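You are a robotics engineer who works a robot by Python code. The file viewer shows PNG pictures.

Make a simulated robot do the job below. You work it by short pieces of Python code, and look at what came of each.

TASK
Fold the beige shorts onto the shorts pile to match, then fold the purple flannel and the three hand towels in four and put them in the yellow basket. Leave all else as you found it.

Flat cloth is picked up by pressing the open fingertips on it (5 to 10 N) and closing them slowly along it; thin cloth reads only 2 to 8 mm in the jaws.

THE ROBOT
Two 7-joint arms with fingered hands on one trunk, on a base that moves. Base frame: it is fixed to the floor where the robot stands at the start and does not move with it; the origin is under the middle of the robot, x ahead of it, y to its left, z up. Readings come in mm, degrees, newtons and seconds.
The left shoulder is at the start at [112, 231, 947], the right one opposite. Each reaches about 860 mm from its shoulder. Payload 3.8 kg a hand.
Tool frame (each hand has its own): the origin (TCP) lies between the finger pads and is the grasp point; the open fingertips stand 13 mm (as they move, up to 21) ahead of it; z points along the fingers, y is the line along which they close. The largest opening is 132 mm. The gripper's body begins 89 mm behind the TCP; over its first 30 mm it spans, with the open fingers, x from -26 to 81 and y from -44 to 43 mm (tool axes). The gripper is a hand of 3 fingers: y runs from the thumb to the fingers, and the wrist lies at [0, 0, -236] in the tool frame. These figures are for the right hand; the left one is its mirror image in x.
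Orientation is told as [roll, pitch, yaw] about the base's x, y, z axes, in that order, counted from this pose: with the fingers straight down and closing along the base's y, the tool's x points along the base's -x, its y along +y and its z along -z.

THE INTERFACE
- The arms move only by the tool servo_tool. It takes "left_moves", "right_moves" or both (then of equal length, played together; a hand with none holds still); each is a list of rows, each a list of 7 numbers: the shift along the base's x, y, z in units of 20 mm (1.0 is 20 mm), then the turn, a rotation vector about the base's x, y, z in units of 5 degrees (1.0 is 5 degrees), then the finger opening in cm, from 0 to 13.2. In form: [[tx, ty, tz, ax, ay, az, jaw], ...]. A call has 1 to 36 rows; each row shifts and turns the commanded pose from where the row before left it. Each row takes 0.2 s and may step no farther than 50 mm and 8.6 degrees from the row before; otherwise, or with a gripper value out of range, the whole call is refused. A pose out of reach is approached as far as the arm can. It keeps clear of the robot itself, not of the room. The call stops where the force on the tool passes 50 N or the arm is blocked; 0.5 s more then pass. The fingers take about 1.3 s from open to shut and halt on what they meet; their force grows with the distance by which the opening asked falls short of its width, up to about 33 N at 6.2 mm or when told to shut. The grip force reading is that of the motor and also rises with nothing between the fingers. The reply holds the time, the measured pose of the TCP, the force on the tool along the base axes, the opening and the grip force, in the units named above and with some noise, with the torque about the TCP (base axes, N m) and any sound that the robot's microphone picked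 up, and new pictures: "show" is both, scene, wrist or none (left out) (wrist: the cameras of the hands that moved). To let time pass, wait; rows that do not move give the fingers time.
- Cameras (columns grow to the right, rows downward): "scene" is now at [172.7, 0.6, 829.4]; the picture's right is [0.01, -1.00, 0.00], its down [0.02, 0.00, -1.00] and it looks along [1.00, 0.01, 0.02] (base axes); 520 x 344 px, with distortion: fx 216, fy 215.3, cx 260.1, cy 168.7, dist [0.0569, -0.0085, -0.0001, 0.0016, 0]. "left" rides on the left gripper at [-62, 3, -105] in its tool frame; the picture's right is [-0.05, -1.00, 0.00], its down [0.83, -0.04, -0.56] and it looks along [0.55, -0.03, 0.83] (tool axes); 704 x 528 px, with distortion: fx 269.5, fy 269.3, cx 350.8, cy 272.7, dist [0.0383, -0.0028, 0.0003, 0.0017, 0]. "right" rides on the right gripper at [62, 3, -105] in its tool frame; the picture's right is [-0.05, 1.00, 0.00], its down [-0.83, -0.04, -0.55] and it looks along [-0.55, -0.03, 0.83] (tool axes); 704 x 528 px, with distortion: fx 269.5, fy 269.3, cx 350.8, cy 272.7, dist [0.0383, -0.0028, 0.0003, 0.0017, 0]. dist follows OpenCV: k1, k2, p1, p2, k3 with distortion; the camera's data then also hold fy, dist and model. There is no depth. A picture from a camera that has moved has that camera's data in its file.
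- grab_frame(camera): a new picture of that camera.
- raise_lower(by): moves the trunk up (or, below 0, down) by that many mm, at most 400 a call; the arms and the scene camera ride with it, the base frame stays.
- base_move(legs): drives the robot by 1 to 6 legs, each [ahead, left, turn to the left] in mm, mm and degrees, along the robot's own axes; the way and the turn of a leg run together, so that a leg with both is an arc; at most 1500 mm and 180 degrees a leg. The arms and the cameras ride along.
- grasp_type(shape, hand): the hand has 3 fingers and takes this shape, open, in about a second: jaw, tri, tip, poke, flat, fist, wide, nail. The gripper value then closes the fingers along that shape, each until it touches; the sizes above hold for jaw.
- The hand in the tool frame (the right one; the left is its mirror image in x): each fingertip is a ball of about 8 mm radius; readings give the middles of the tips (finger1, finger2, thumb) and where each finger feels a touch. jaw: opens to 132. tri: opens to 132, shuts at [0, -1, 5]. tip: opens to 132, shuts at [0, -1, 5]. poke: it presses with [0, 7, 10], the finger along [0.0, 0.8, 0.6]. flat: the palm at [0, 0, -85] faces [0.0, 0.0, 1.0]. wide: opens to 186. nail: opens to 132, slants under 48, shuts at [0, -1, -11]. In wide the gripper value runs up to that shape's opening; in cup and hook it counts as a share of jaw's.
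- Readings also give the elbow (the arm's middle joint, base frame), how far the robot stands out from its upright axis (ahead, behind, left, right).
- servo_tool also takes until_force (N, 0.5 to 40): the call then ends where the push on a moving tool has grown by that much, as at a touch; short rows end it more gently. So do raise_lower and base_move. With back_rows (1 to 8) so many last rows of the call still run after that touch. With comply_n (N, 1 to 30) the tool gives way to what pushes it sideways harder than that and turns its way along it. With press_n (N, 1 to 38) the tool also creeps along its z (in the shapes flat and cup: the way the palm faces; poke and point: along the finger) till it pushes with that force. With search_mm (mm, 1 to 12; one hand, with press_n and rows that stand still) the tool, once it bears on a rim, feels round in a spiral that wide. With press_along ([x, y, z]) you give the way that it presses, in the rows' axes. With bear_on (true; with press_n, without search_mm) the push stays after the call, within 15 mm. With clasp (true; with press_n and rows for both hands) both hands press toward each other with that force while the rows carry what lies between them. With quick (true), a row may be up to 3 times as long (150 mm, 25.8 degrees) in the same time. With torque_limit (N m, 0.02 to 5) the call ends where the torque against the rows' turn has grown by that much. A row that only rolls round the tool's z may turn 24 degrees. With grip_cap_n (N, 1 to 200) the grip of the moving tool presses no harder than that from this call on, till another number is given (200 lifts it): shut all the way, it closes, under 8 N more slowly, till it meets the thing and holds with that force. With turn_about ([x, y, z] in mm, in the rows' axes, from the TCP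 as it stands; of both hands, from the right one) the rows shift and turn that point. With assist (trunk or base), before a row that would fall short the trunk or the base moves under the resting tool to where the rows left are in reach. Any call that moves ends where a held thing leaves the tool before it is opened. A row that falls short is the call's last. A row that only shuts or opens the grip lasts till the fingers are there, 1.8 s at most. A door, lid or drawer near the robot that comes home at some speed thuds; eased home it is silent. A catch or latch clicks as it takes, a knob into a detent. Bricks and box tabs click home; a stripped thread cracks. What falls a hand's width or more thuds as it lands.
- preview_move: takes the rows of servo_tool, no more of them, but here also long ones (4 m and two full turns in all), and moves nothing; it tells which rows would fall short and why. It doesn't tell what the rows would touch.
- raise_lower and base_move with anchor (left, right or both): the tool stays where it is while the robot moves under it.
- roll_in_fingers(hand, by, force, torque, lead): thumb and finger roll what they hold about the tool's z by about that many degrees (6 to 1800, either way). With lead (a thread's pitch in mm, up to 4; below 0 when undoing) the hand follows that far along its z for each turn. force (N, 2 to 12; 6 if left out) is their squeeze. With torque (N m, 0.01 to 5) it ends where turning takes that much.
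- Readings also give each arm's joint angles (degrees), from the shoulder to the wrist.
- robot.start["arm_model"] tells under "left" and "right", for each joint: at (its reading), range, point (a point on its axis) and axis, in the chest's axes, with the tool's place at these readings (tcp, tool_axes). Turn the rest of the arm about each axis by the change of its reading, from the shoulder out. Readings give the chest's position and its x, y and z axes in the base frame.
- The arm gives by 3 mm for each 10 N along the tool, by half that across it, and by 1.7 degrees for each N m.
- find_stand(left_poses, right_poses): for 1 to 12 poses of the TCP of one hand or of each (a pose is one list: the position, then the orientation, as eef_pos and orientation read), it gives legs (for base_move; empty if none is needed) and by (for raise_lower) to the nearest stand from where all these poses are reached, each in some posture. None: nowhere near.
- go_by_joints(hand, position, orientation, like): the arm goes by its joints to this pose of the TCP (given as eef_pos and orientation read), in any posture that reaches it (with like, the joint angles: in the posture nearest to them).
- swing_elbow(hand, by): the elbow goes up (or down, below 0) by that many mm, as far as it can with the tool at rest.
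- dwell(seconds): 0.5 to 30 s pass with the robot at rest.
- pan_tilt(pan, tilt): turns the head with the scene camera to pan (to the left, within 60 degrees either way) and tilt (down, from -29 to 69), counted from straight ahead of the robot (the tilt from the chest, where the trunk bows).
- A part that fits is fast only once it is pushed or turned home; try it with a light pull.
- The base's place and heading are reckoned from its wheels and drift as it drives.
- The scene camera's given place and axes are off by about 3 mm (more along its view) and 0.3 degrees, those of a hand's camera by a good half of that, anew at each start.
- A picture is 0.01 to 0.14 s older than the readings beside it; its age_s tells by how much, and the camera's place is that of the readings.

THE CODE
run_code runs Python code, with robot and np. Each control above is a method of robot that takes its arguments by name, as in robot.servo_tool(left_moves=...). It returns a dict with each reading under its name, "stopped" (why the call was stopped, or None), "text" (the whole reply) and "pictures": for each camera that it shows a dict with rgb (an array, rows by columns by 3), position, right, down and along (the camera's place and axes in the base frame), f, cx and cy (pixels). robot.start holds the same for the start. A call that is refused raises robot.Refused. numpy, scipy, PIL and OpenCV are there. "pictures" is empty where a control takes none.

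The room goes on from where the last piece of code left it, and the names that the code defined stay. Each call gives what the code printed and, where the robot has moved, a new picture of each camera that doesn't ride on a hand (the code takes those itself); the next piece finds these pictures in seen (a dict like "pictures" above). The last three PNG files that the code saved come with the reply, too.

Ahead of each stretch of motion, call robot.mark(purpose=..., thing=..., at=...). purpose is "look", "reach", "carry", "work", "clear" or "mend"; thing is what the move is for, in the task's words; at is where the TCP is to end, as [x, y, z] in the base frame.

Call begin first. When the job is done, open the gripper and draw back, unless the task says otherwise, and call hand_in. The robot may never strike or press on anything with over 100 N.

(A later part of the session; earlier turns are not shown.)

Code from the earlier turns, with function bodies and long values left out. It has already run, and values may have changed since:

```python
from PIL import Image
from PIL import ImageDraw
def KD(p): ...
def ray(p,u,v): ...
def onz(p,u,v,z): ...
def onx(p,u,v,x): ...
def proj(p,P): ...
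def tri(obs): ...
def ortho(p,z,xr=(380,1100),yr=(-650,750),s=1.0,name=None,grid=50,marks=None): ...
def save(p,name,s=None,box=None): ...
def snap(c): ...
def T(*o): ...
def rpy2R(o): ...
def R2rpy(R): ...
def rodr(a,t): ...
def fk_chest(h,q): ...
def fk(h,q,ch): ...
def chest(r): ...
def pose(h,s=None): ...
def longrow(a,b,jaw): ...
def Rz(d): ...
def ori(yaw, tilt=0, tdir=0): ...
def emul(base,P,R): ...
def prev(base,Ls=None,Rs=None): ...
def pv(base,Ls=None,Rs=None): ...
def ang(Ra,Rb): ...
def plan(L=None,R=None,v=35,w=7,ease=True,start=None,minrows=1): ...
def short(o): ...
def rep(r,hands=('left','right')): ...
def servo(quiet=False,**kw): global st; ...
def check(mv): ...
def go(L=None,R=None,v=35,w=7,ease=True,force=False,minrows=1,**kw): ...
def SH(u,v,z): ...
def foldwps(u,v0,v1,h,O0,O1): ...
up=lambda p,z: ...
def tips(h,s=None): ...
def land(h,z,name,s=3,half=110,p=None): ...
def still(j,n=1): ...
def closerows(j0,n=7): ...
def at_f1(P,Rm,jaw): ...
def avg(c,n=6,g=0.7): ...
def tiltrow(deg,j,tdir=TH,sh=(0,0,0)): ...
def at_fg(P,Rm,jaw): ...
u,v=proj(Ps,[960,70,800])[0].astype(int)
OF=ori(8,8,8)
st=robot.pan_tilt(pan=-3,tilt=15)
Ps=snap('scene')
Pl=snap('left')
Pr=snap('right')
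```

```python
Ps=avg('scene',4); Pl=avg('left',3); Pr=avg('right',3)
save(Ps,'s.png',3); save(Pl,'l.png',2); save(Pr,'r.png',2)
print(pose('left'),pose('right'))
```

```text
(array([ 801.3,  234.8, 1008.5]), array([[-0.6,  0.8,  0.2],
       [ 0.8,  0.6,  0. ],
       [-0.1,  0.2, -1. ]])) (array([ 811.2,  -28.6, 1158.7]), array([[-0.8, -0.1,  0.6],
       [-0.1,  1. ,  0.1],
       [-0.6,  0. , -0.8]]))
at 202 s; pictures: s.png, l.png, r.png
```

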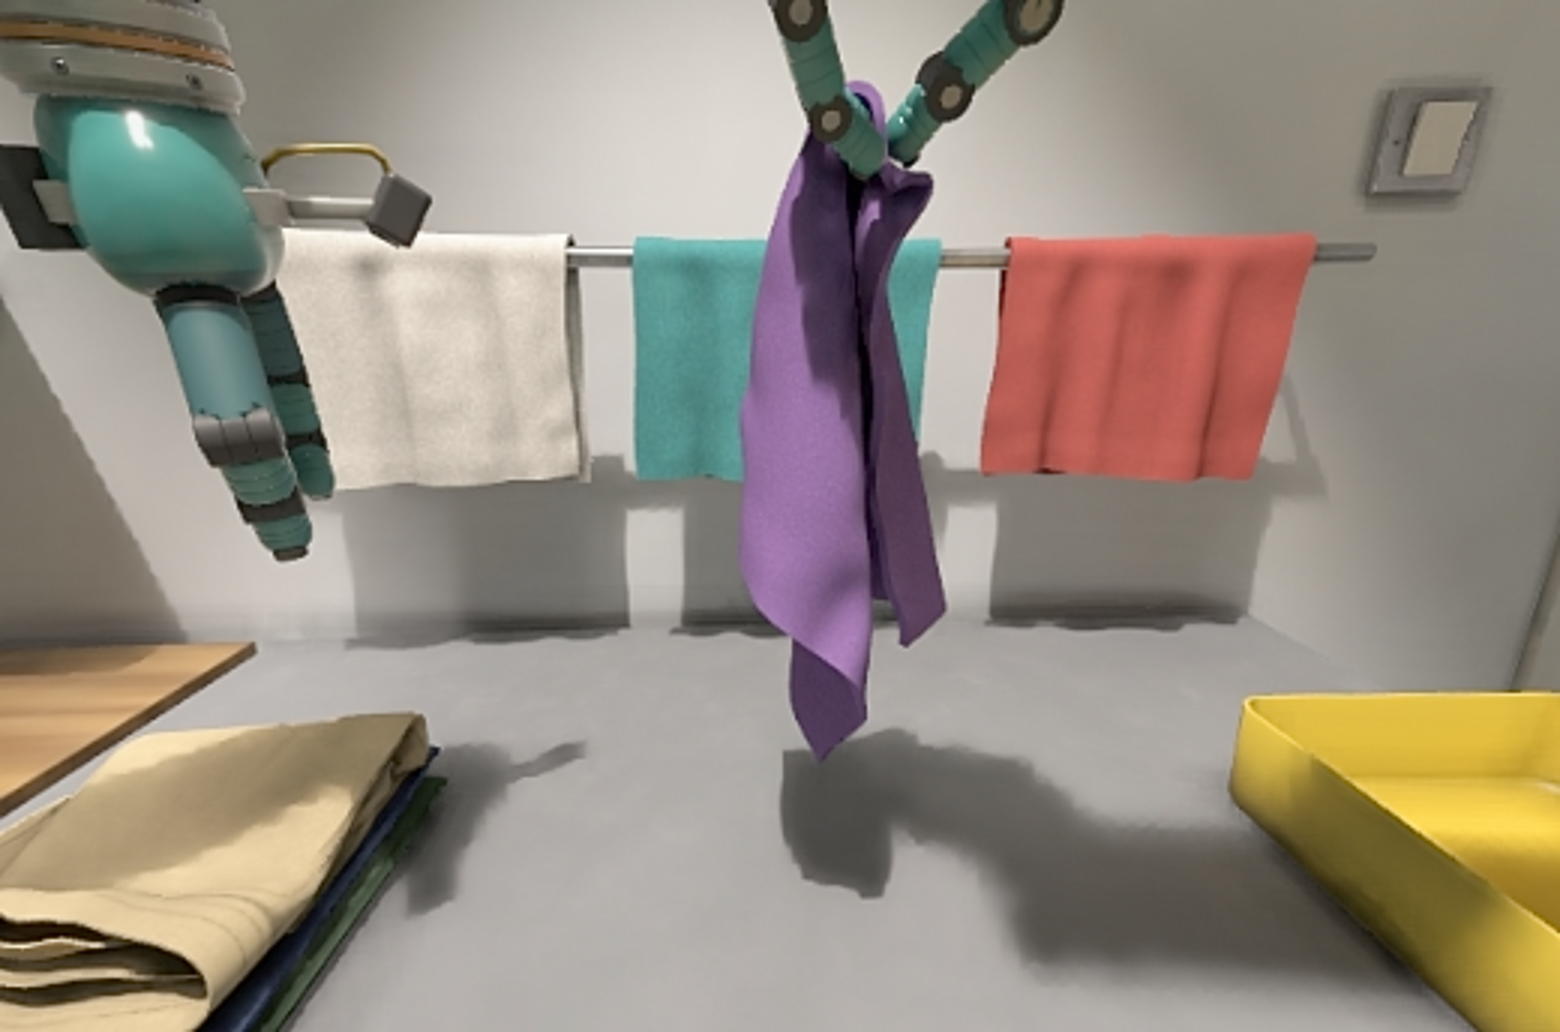

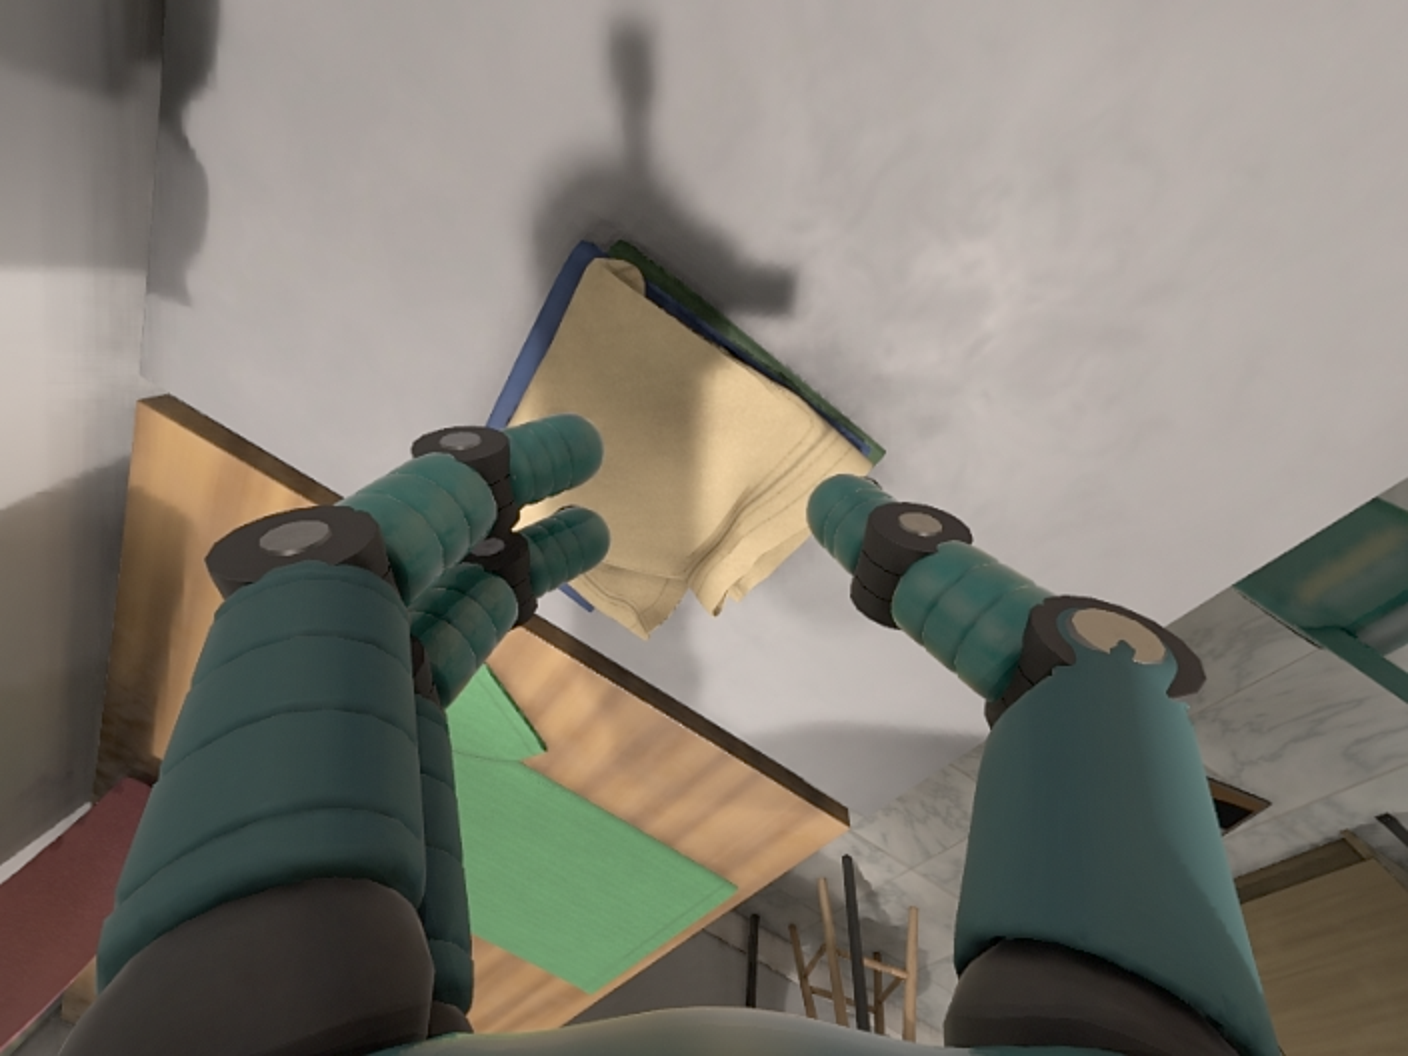

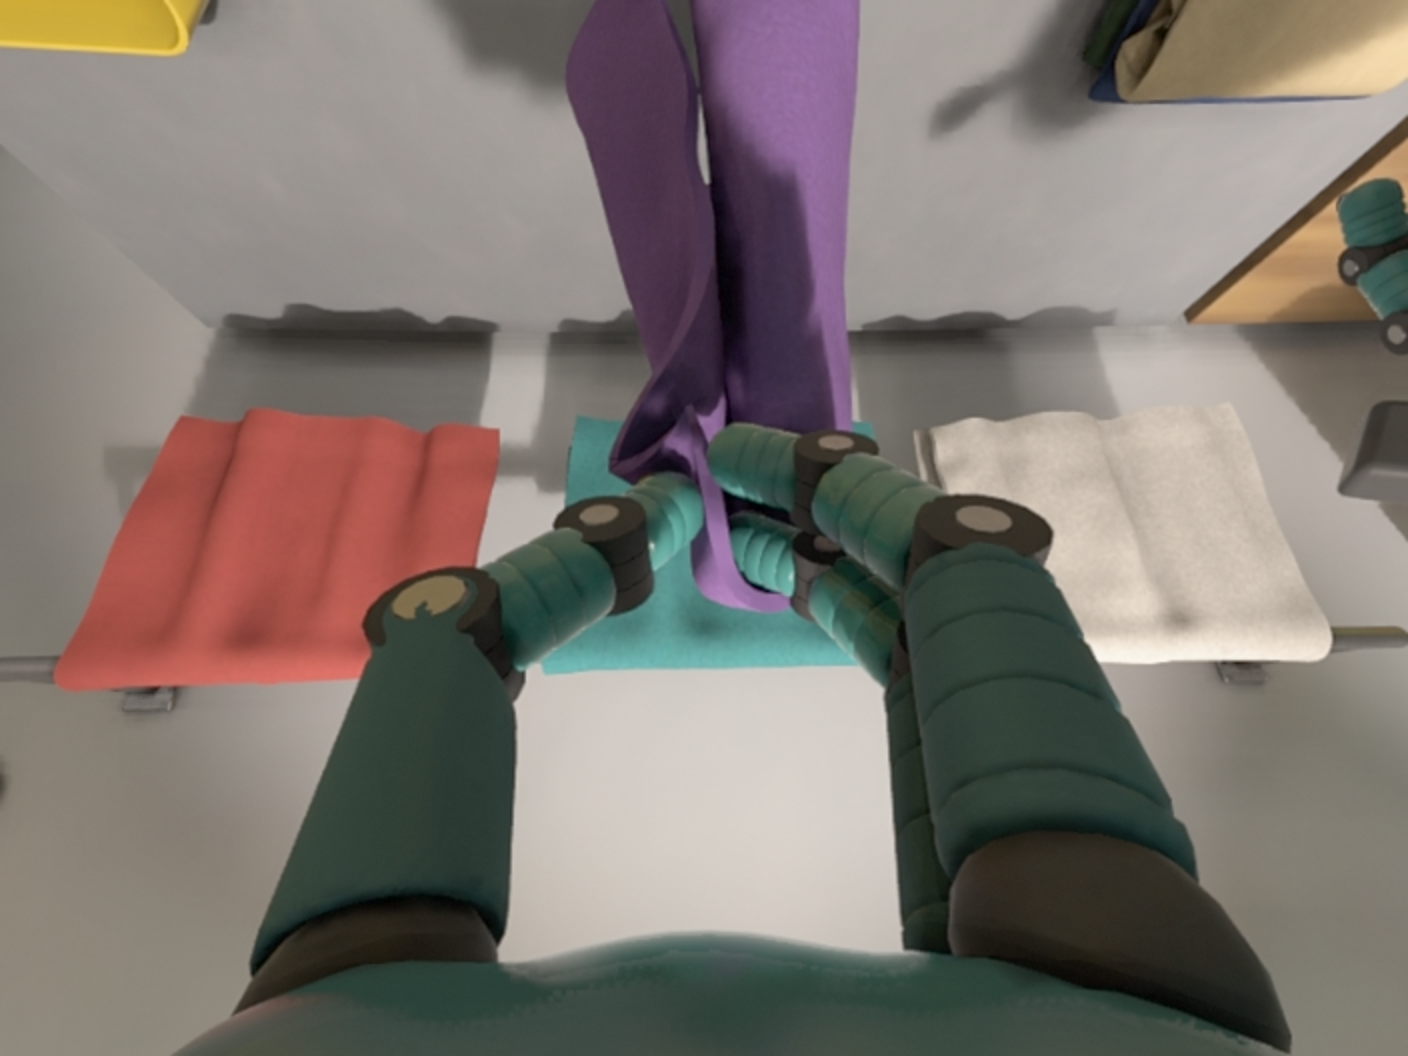

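```python
for nm,(u,v) in dict(B=(855,685),C=(903,645),D=(822,762),Cb=(945,605)).items():
    print(nm,[onx(Ps,u/3,v/3,x).round() for x in (760,790,820,850)])
save(Ps,'s.png',8,box=(230,130,330,265))
# overlay of right camera: where do candidate points project
for x in (760,790,820,850):
    print(x,proj(Pr,np.array([onx(Ps,903/3,645/3,x),onx(Ps,945/3,605/3,x)]))*2)
for h,t in [(-25,70),(-25,55),(-40,70),(-40,55),(-10,60),(10,60),(30,55)]:
    Rm=ori(h,t,h);C=np.array([800,-45,900.])
    print(h,t,check(plan(L=[(C-110*Rm[:,2],Rm,4.5),(C,Rm,4.5)]))[:330])
```

```text
B [array([760., -21., 940.]), array([790., -24., 923.]), array([820., -28., 905.]), array([850., -31., 888.])]
C [array([760., -40., 959.]), array([790., -46., 944.]), array([820., -52., 928.]), array([850., -58., 913.])]
D [array([760.,  -8., 903.]), array([790., -10., 881.]), array([820., -11., 859.]), array([850., -13., 837.])]
Cb [array([760., -56., 977.]), array([790., -64., 964.]), array([820., -72., 951.]), array([850., -79., 938.])]
760 [[ 652.7 -291.3]
 [ 585.9 -270.8]]
790 [[ 633.2 -136.8]
 [ 572.3 -110.7]]
820 [[620.1 -33.4]
 [563.1  -4.7]]
850 [[610.7  40.5]
 [556.5  70.8]]
-25 70 left hand would fall short: row 10, 11, 12 (row 10: joint 4, 5 at its end (1 is at the shoulder); short by 20.0 mm and 6.0 degrees; another posture of the arm reaches the last pose; with assist the robot looks for a place from which the rows are in reach)
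-25 55 left hand would fall short: row 14 (row 14: joint 5 at its end (1 is at the shoulder); short by 14.0 mm and 0.0 degrees; another posture of the arm reaches the last pose; with assist the robot looks for a place from which the rows are in reach)
-40 70 every row is in reach
-40 55 every row is in reach
-10 60 left hand would fall short: row 9, 10, 11 (row 9: the arm would meet the robot's body; short by 11.0 mm and 4.0 degrees; another posture of the arm reaches the last pose; with assist the robot looks for a place from which the rows are in reach)
10 60 left hand would fall short: row 11, 12, 13 (row 11: the arm would meet the robot's body; short by 12.0 mm and 7.0 degrees; another posture of the arm reaches the last pose; with assist the robot looks for a place from which the rows are in reach)
30 55 every row is in reach
at 202 s; pictures: scene, s.png
```

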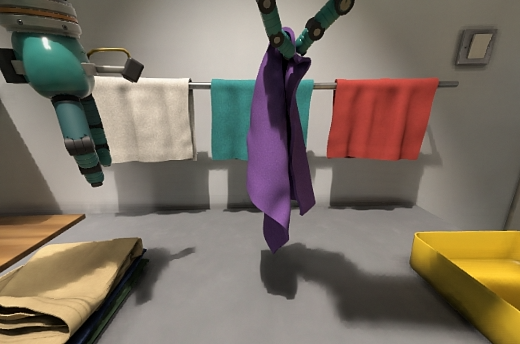

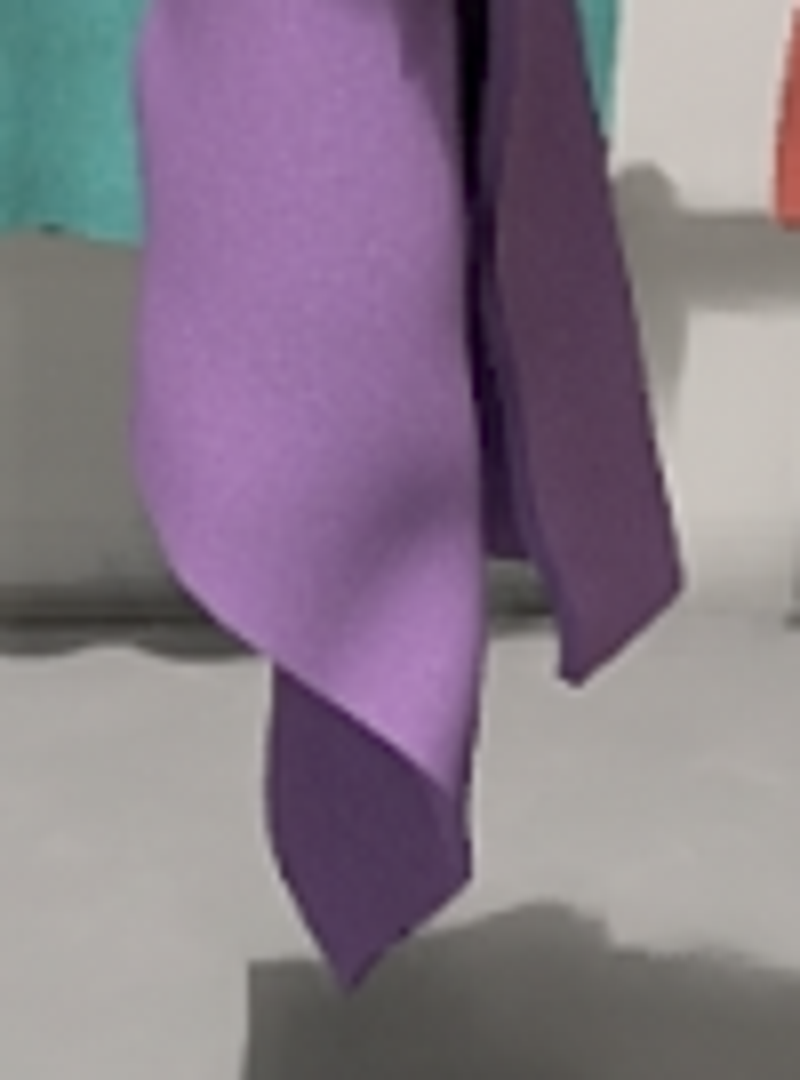

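```python
robot.mark(purpose='reach',thing='purple flannel',at=[700,85,960])
go(L=[((700,85,960),ori(-45,70,-45),4.5)])
Ps=avg('scene',4); Pl=avg('left',3)
save(Pl,'l.png',2)
```

```text
t 204.4 stopped: None
  left [699.9, 84.2, 960.3] [-0.6, -70.1, -44.3] F [1.2, 0.2, -0.2] open 44.9 grip 0.1 q [26, 59, -41, 141, -161, 36, -52]
  > left joints allow a turn about the tool's z of: [120.0, -200.0]
at 205 s; pictures: scene, l.png
```

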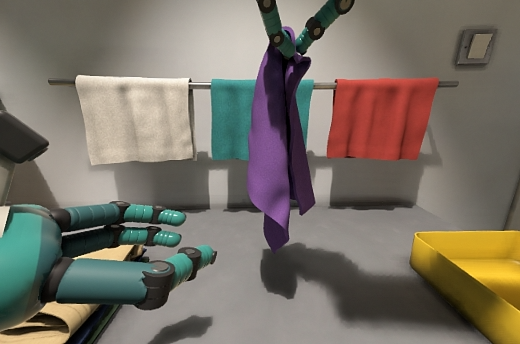

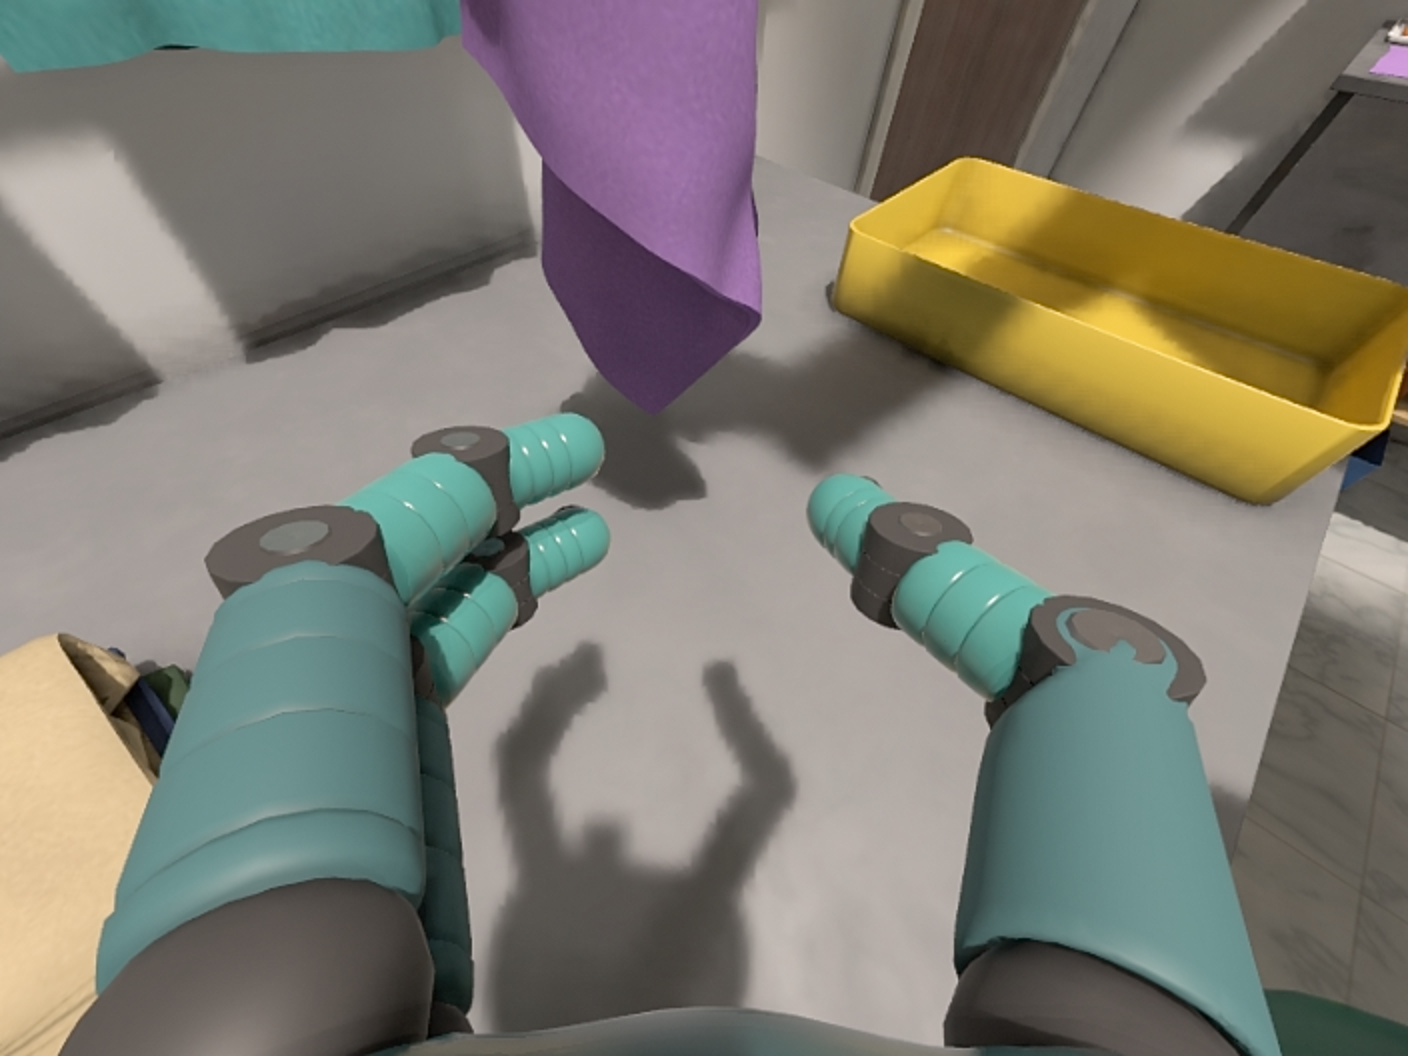

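```python
def S8(u,v): return (Ps,(230+u/8),(130+v/8),1)
D=T(S8(350,995),(Pl,655,412,2))
E=T(S8(470,878),(Pl,760,322,2))
F=T(S8(460,810),(Pl,735,300,2))
G=T(S8(135,480),(Pl,465,45,2))
H=T(S8(270,800),(Pl,543,265,2))
# epipolar lines in left picture for scene hem points
im=Image.fromarray(Pl['rgb']).resize((1408,1056),Image.BICUBIC);d=ImageDraw.Draw(im)
for nm,(u,v) in dict(a=(135,480),b=(180,585),c=(275,660),d=(460,810),C=(572,688),Cb=(683,588),e=(510,555)).items():
    for x in range(740,900,10):
        P=onx(Ps,230+u/8,130+v/8,x);q=proj(Pl,P[None])[0]*2
        d.ellipse([q[0]-2,q[1]-2,q[0]+2,q[1]+2],fill=(255,255,0))
        if x%40==0:d.text((q[0]+3,q[1]),nm+str(x),fill=(0,255,0))
im.crop((350,0,900,450)).resize((1375,1125)).save('l.png')
Pr=avg('right',3);save(Pr,'r.png',4,box=(250,0,470,320))
```

```text
[831.4 -12.2 852.3] [1.4 2. ]
[779.5 -29.8 919.2] [5.  8.1]
[794.8 -29.6 922.5] [4.6 7.9]
[840.6  37.1 985.4] [15.  54.2]
[877.2   6.4 896.7] [14.2 28.8]
at 205 s; pictures: l.png, r.png
```

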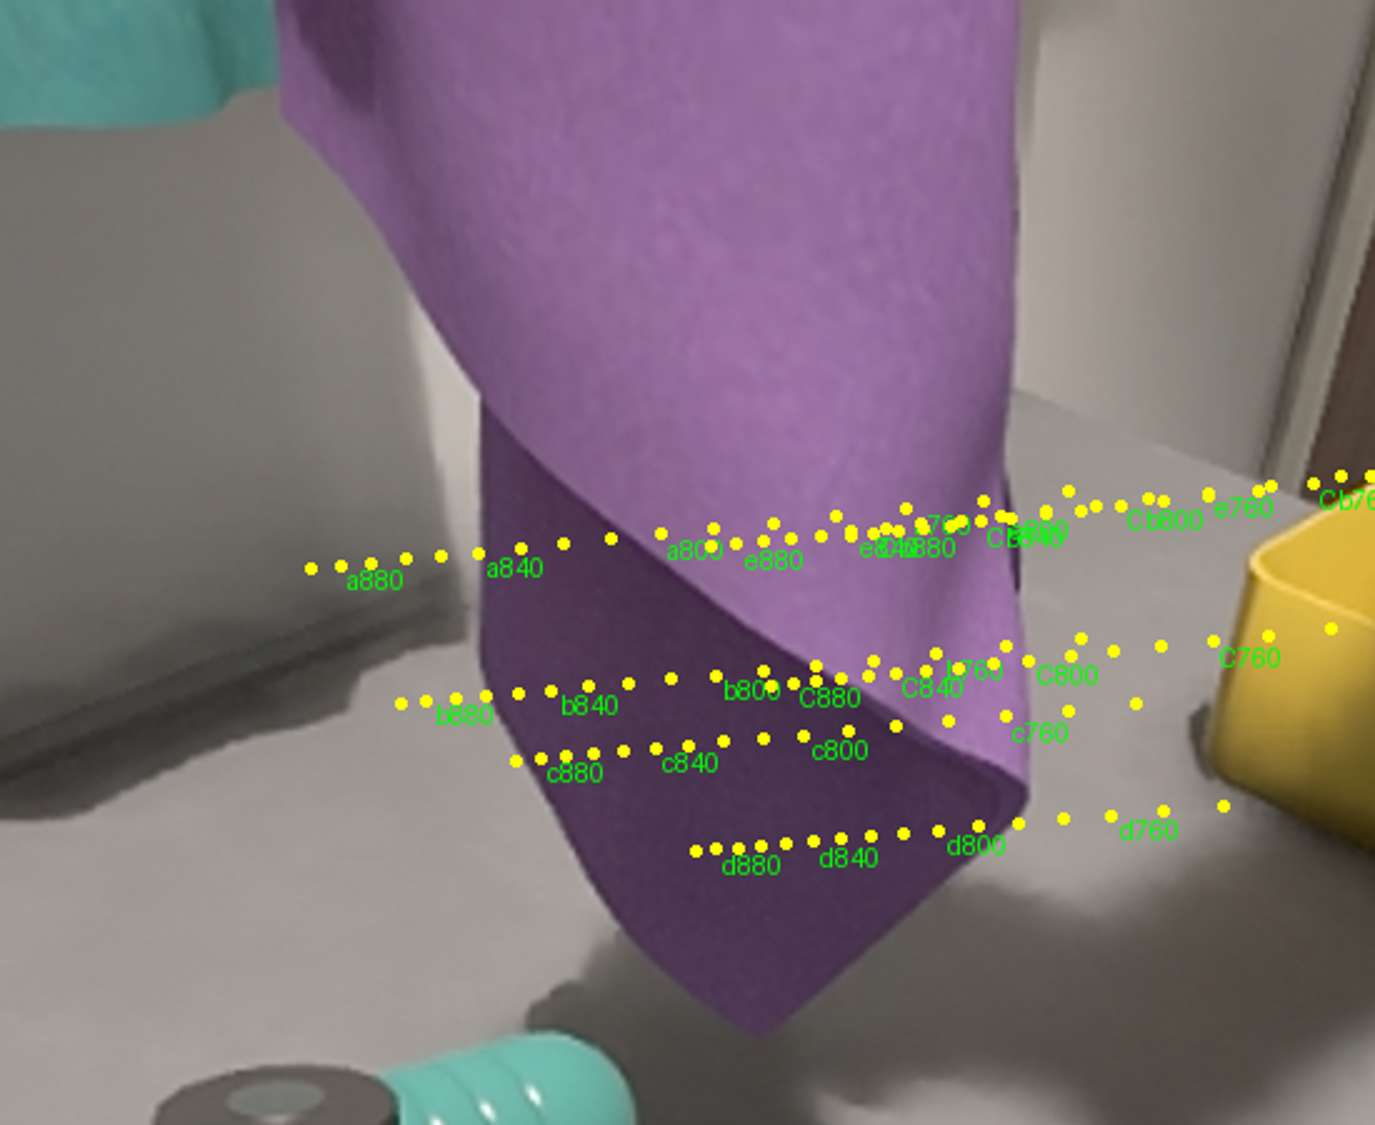

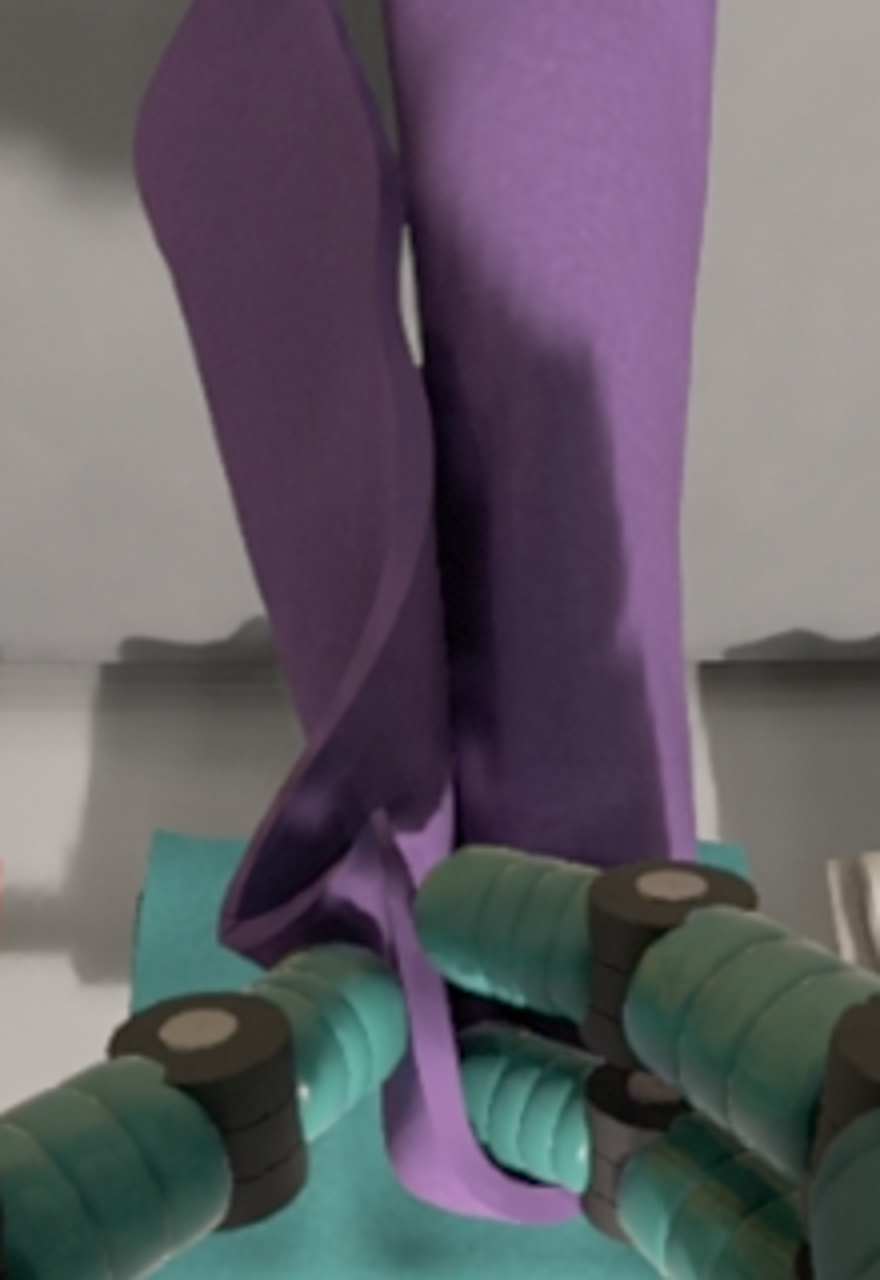

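```python
for P,a in [((811,-45,1160),(100,35,100)),((811,-45,1160),(100,35,60)),((811,-45,1160),(110,35,60)),((811,-45,1140),(110,30,70)),((811,-60,1140),(120,35,80)),((811,-45,1160),(100,35,20))]:
    print(P,a,check(plan(R=[(P,ori(*a),0)]))[:260])
```

```text
(811, -45, 1160) (100, 35, 100) every row is in reach
(811, -45, 1160) (100, 35, 60) every row is in reach
(811, -45, 1160) (110, 35, 60) every row is in reach
(811, -45, 1140) (110, 30, 70) every row is in reach
(811, -60, 1140) (120, 35, 80) every row is in reach
(811, -45, 1160) (100, 35, 20) every row is in reach
at 205 s; pictures: scene
```

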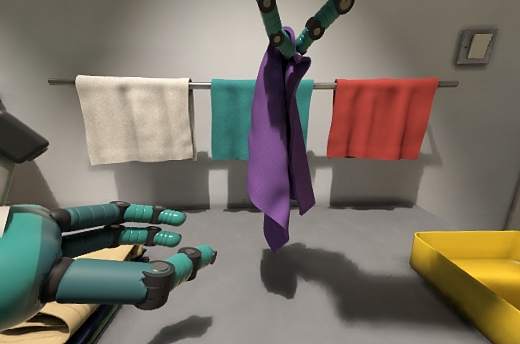

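```python
robot.mark(purpose='work',thing='purple flannel',at=[825,-50,1140])
go(R=[((825,-50,1140),ori(112,32,90),0)],w=7)
robot.dwell(seconds=0.6)
Ps=avg('scene',4); Pl=avg('left',3)
save(Ps,'s.png',3);save(Pl,'l.png',2)
```

```text
t 208.8 stopped: None
  right [824.2, -51.4, 1138.8] [-13.4, -29.2, 115.3] F [0.7, -0.1, 0.4] open 3.5 grip 9.8 q [95, 59, -57, 88, 115, -81, -145]
  > right joints allow a turn about the tool's z of: [340.0, -30.0]
at 211 s; pictures: scene, s.png, l.png
```

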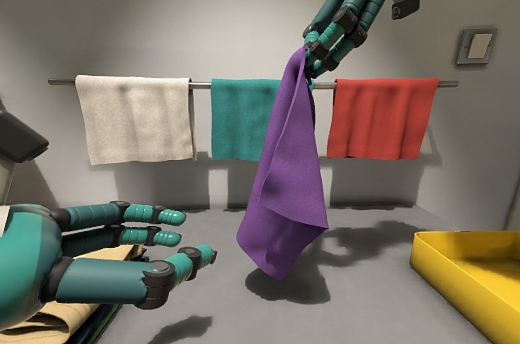

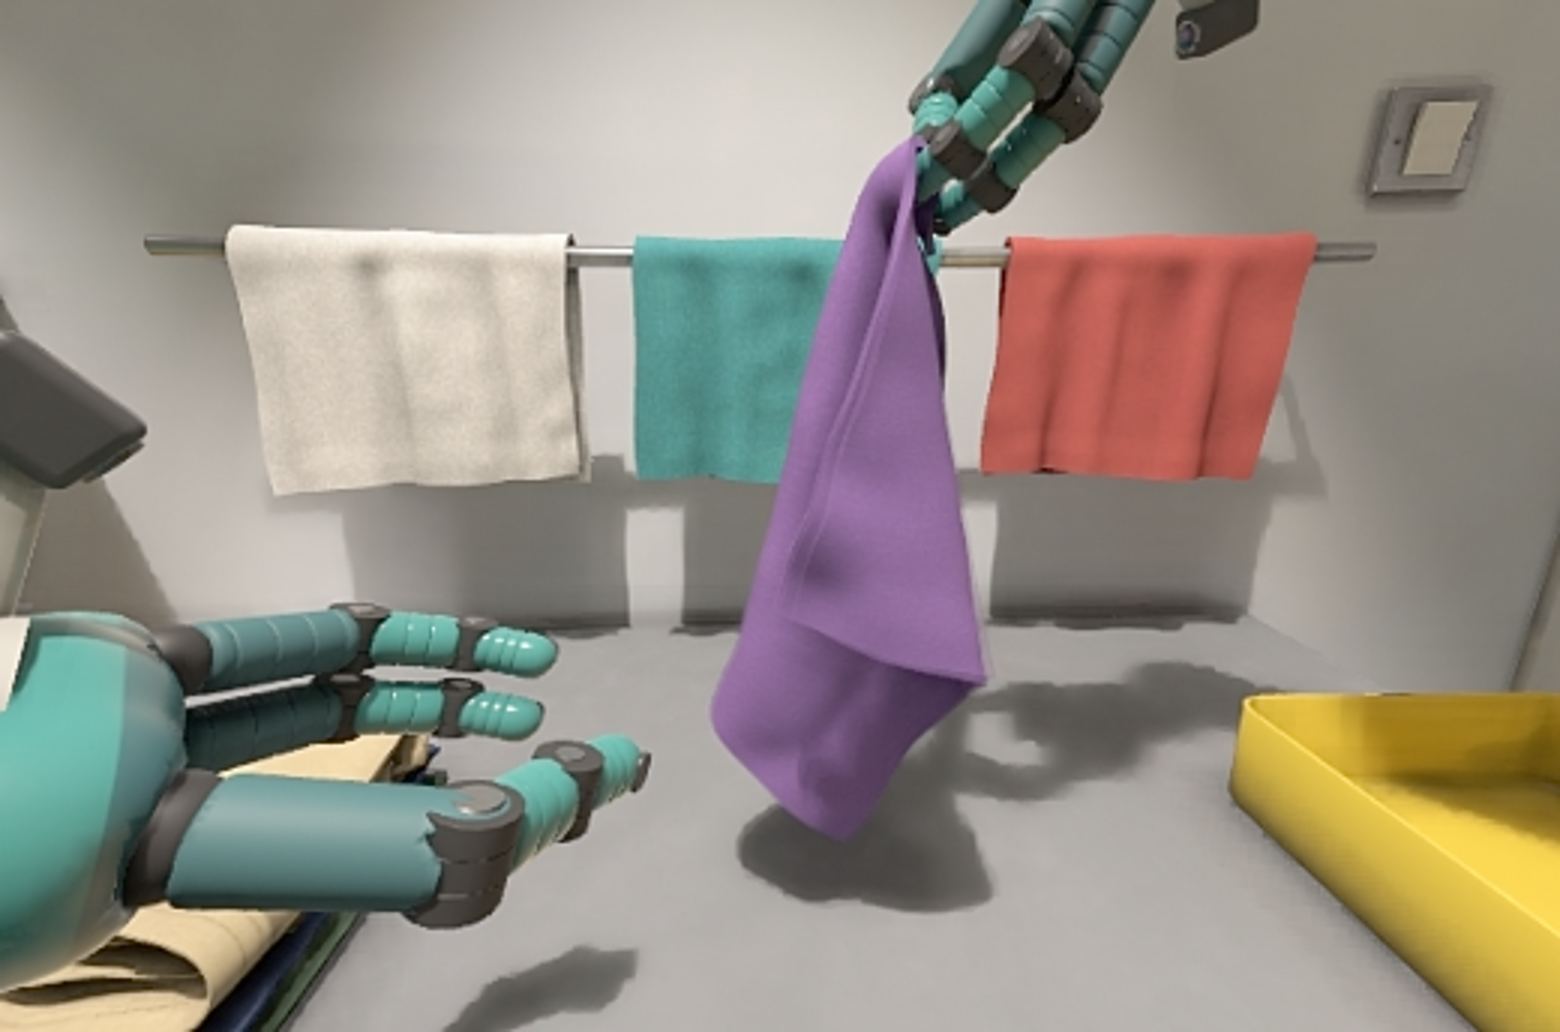

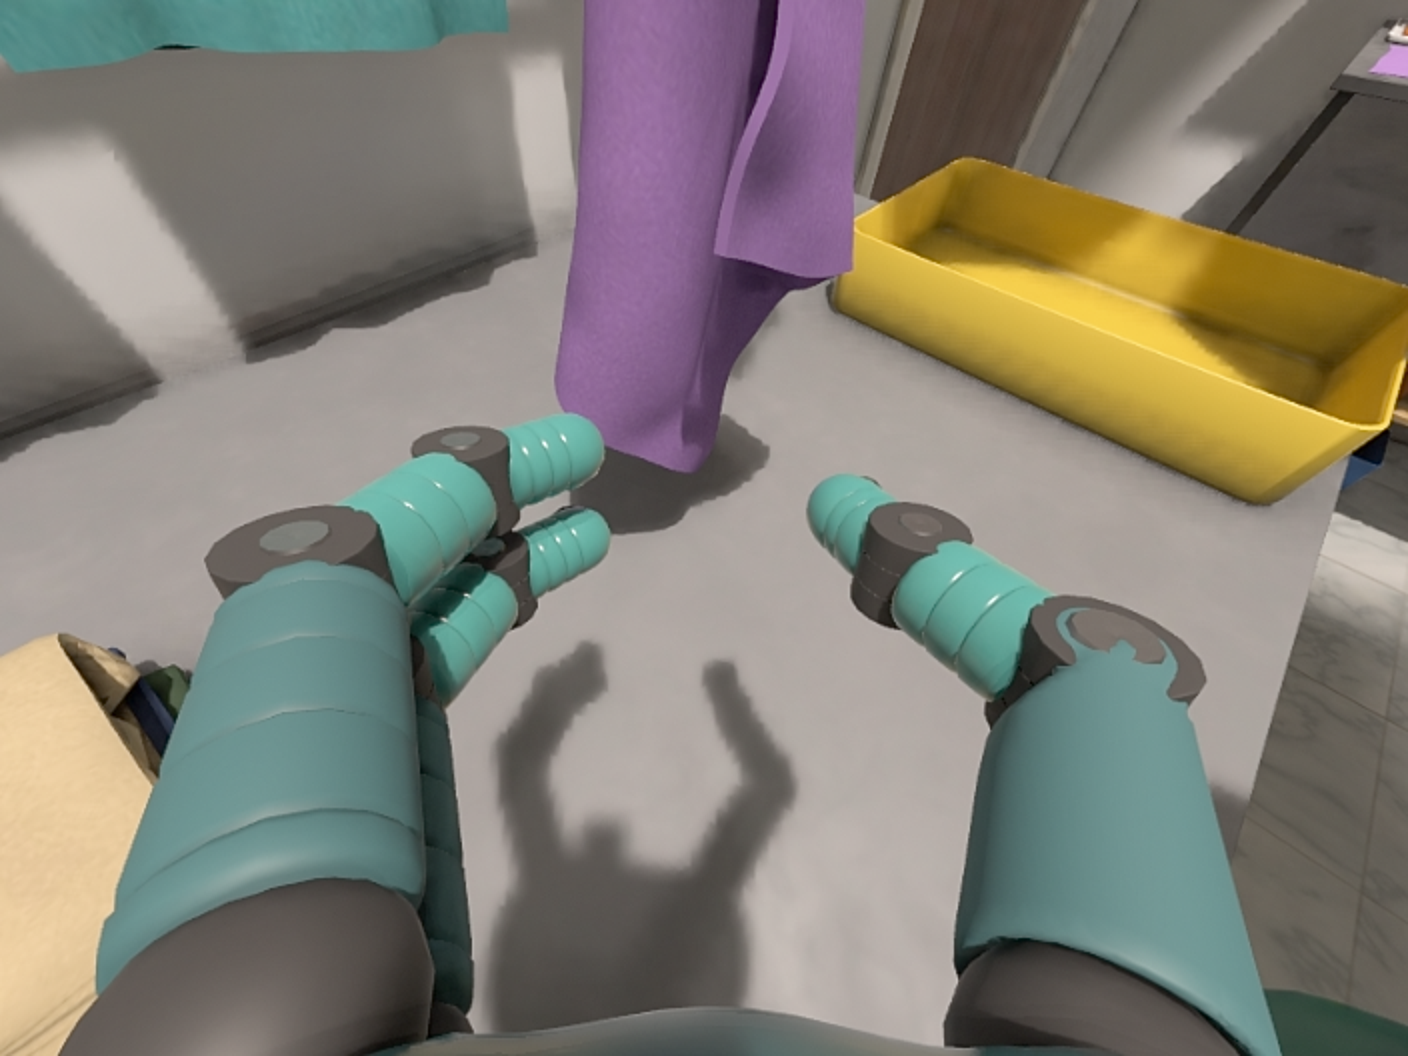

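```python
Ps=avg('scene',5); Pl=avg('left',3)
save(Ps,'s.png',8,box=(230,130,340,290));save(Pl,'l.png',5,box=(260,0,460,250))
B=T((Ps,785,617,3),(Pl,722,255,2))
B2=T((Ps,900,668,3),(Pl,820,277,2))
B3=T((Ps,985,680,3),(Pl,850,270,2))
B4=T((Ps,800,540,3),(Pl,737,170,2))
B5=T((Ps,712,715,3),(Pl,600,430,2))
print(st['text'][:1500])
```

```text
[771.7   8.  966.8] [1.  2.3]
[763.8 -40.3 947.4] [0.9 1.6]
[774.5 -79.3 934.9] [0.1 0.2]
[774.3   2.8 994.6] [3.5 9.5]
[800.   45.1 898.1] [1.  1.7]
t: 208.8
left_eef_pos: [700.1, 84.4, 960.3]
left_orientation: [-0.6, -70.0, -44.3]
left_wrist_force: [-0.1, -0.7, 0.0]
left_torque: [0.02, 0.02, -0.01]
left_opening: 44.9
left_grip_force: 0.0
left_shape: tip
left_fingertips: [[-12.4, 31.7, 5.4], [11.4, 29.9, 6.5], [0.1, -30.5, 4.3]]
left_joint angles: [25.6, 59.3, -40.7, 141.0, -161.4, 36.4, -51.6]
left_elbow: [405.0, 505.8, 1005.7]
right_eef_pos: [824.2, -51.4, 1138.8]
right_orientation: [-13.4, -29.2, 115.3]
right_wrist_force: [0.7, -0.1, 0.4]
right_torque: [-0.04, 0.02, -0.05]
right_opening: 3.5
right_grip_force: 9.8
right_shape: jaw
right_fingertips: [[12.6, 5.0, 3.2], [-12.5, 10.7, 4.7], [-0.2, -5.3, 2.3]]
right_joint angles: [95.0, 58.7, -56.7, 87.9, 114.9, -80.7, -144.7]
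right_elbow: [639.9, -393.3, 1245.8]
right joints allow a turn about the tool's z of: [340.0, -30.0]
trunk travel left (down, up): [-475.0, 7.0]
robot x, y, heading: [318.9, -3.4, 3.9]
stands out: [559.0, 280.0, 572.0, 484.0]
chest position: [304.2, -2.3, 1177.6]
chest axes: [[0.9857, 0.0647, -0.1557], [-0.0655, 0.9979, 0.0], [0.1554, 0.0102, 0.9878]]
head pan, tilt: [-3.0, 15.0]
at 211 s; pictures: s.png, l.png
```

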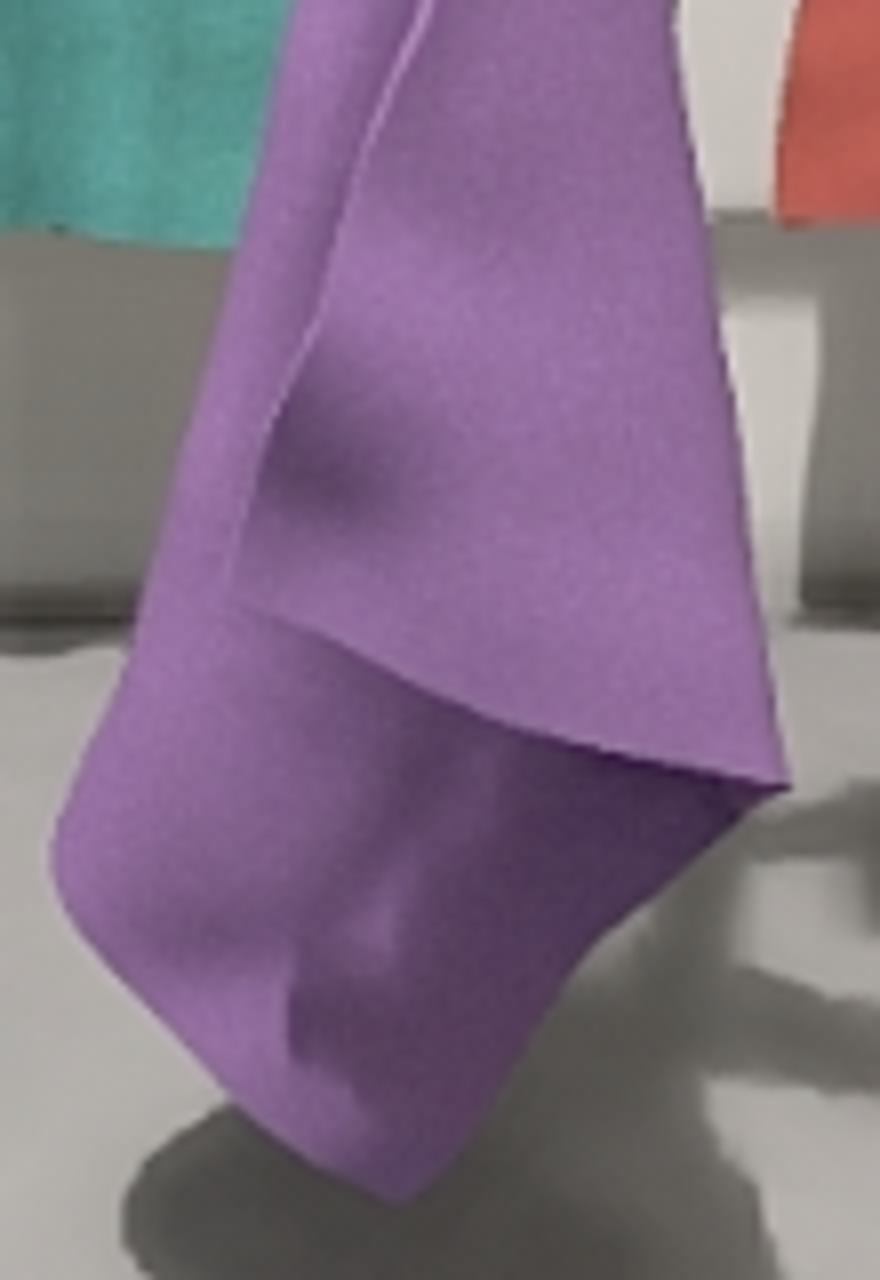

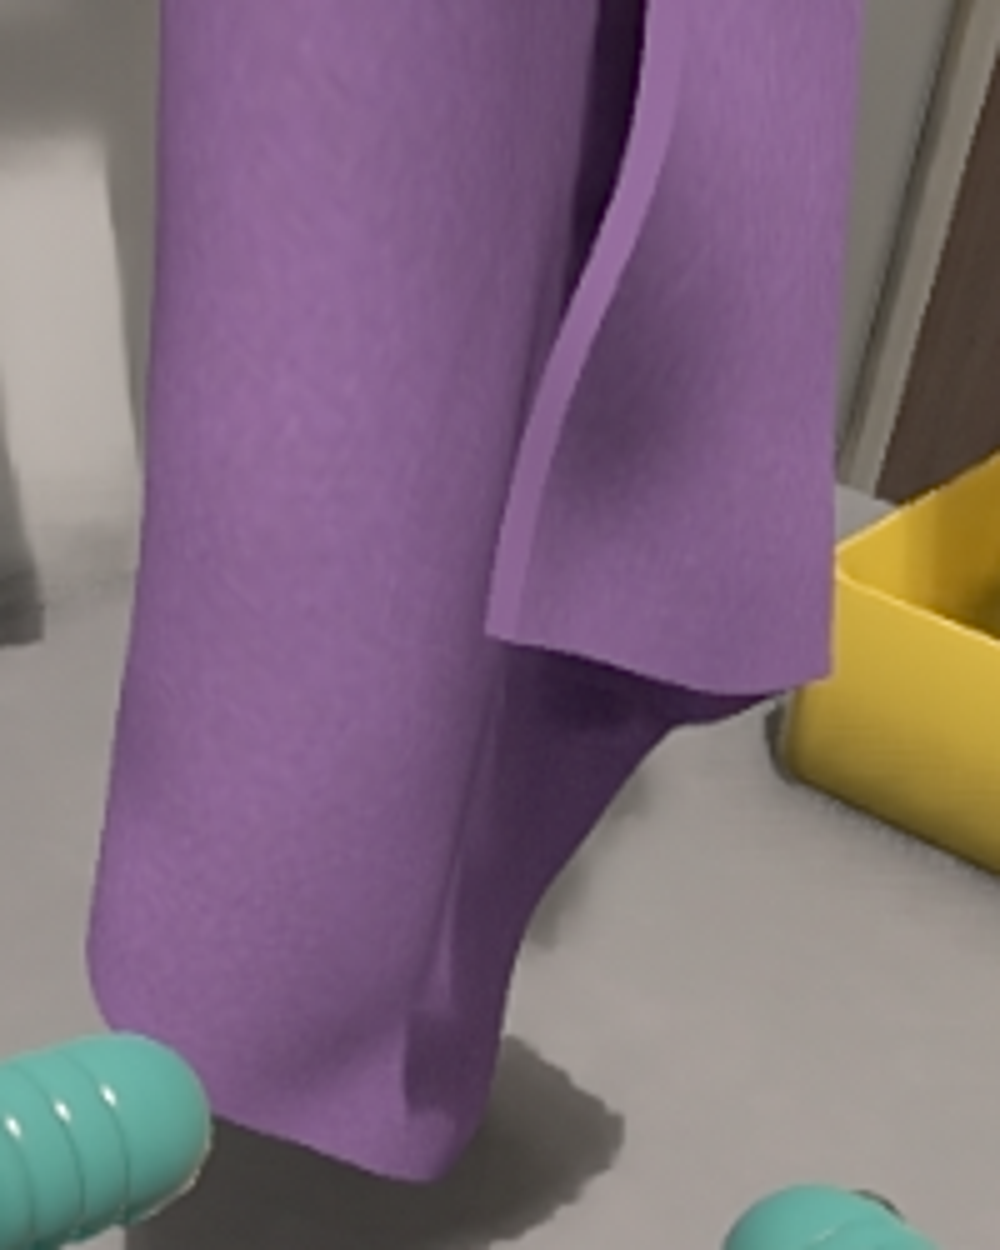

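```python
robot.mark(purpose='reach',thing='purple flannel',at=[763,-17,984])
Rg=ori(-65,70,-65)
go(L=[at_fg((762,48,986),ori(-58,70,-58),3.2),at_fg((783,13,984),ori(-63,70,-63),3.0),at_fg((785,-13,982),Rg,3.0)],v=22)
Ps=avg('scene',3); Pl=avg('left',3)
save(Ps,'s.png',6,box=(150,90,360,290));save(Pl,'l.png',2)
```

```text
t 212.7 stopped: None
  left [761.8, -18.2, 983.1] [0.5, -70.1, -65.5] F [0.5, 0.0, -0.1] open 31.1 grip 0.2 q [58, 53, -60, 119, -125, 22, -77]
  > left joints allow a turn about the tool's z of: [140.0, -300.0]
at 214 s; pictures: scene, s.png, l.png
```

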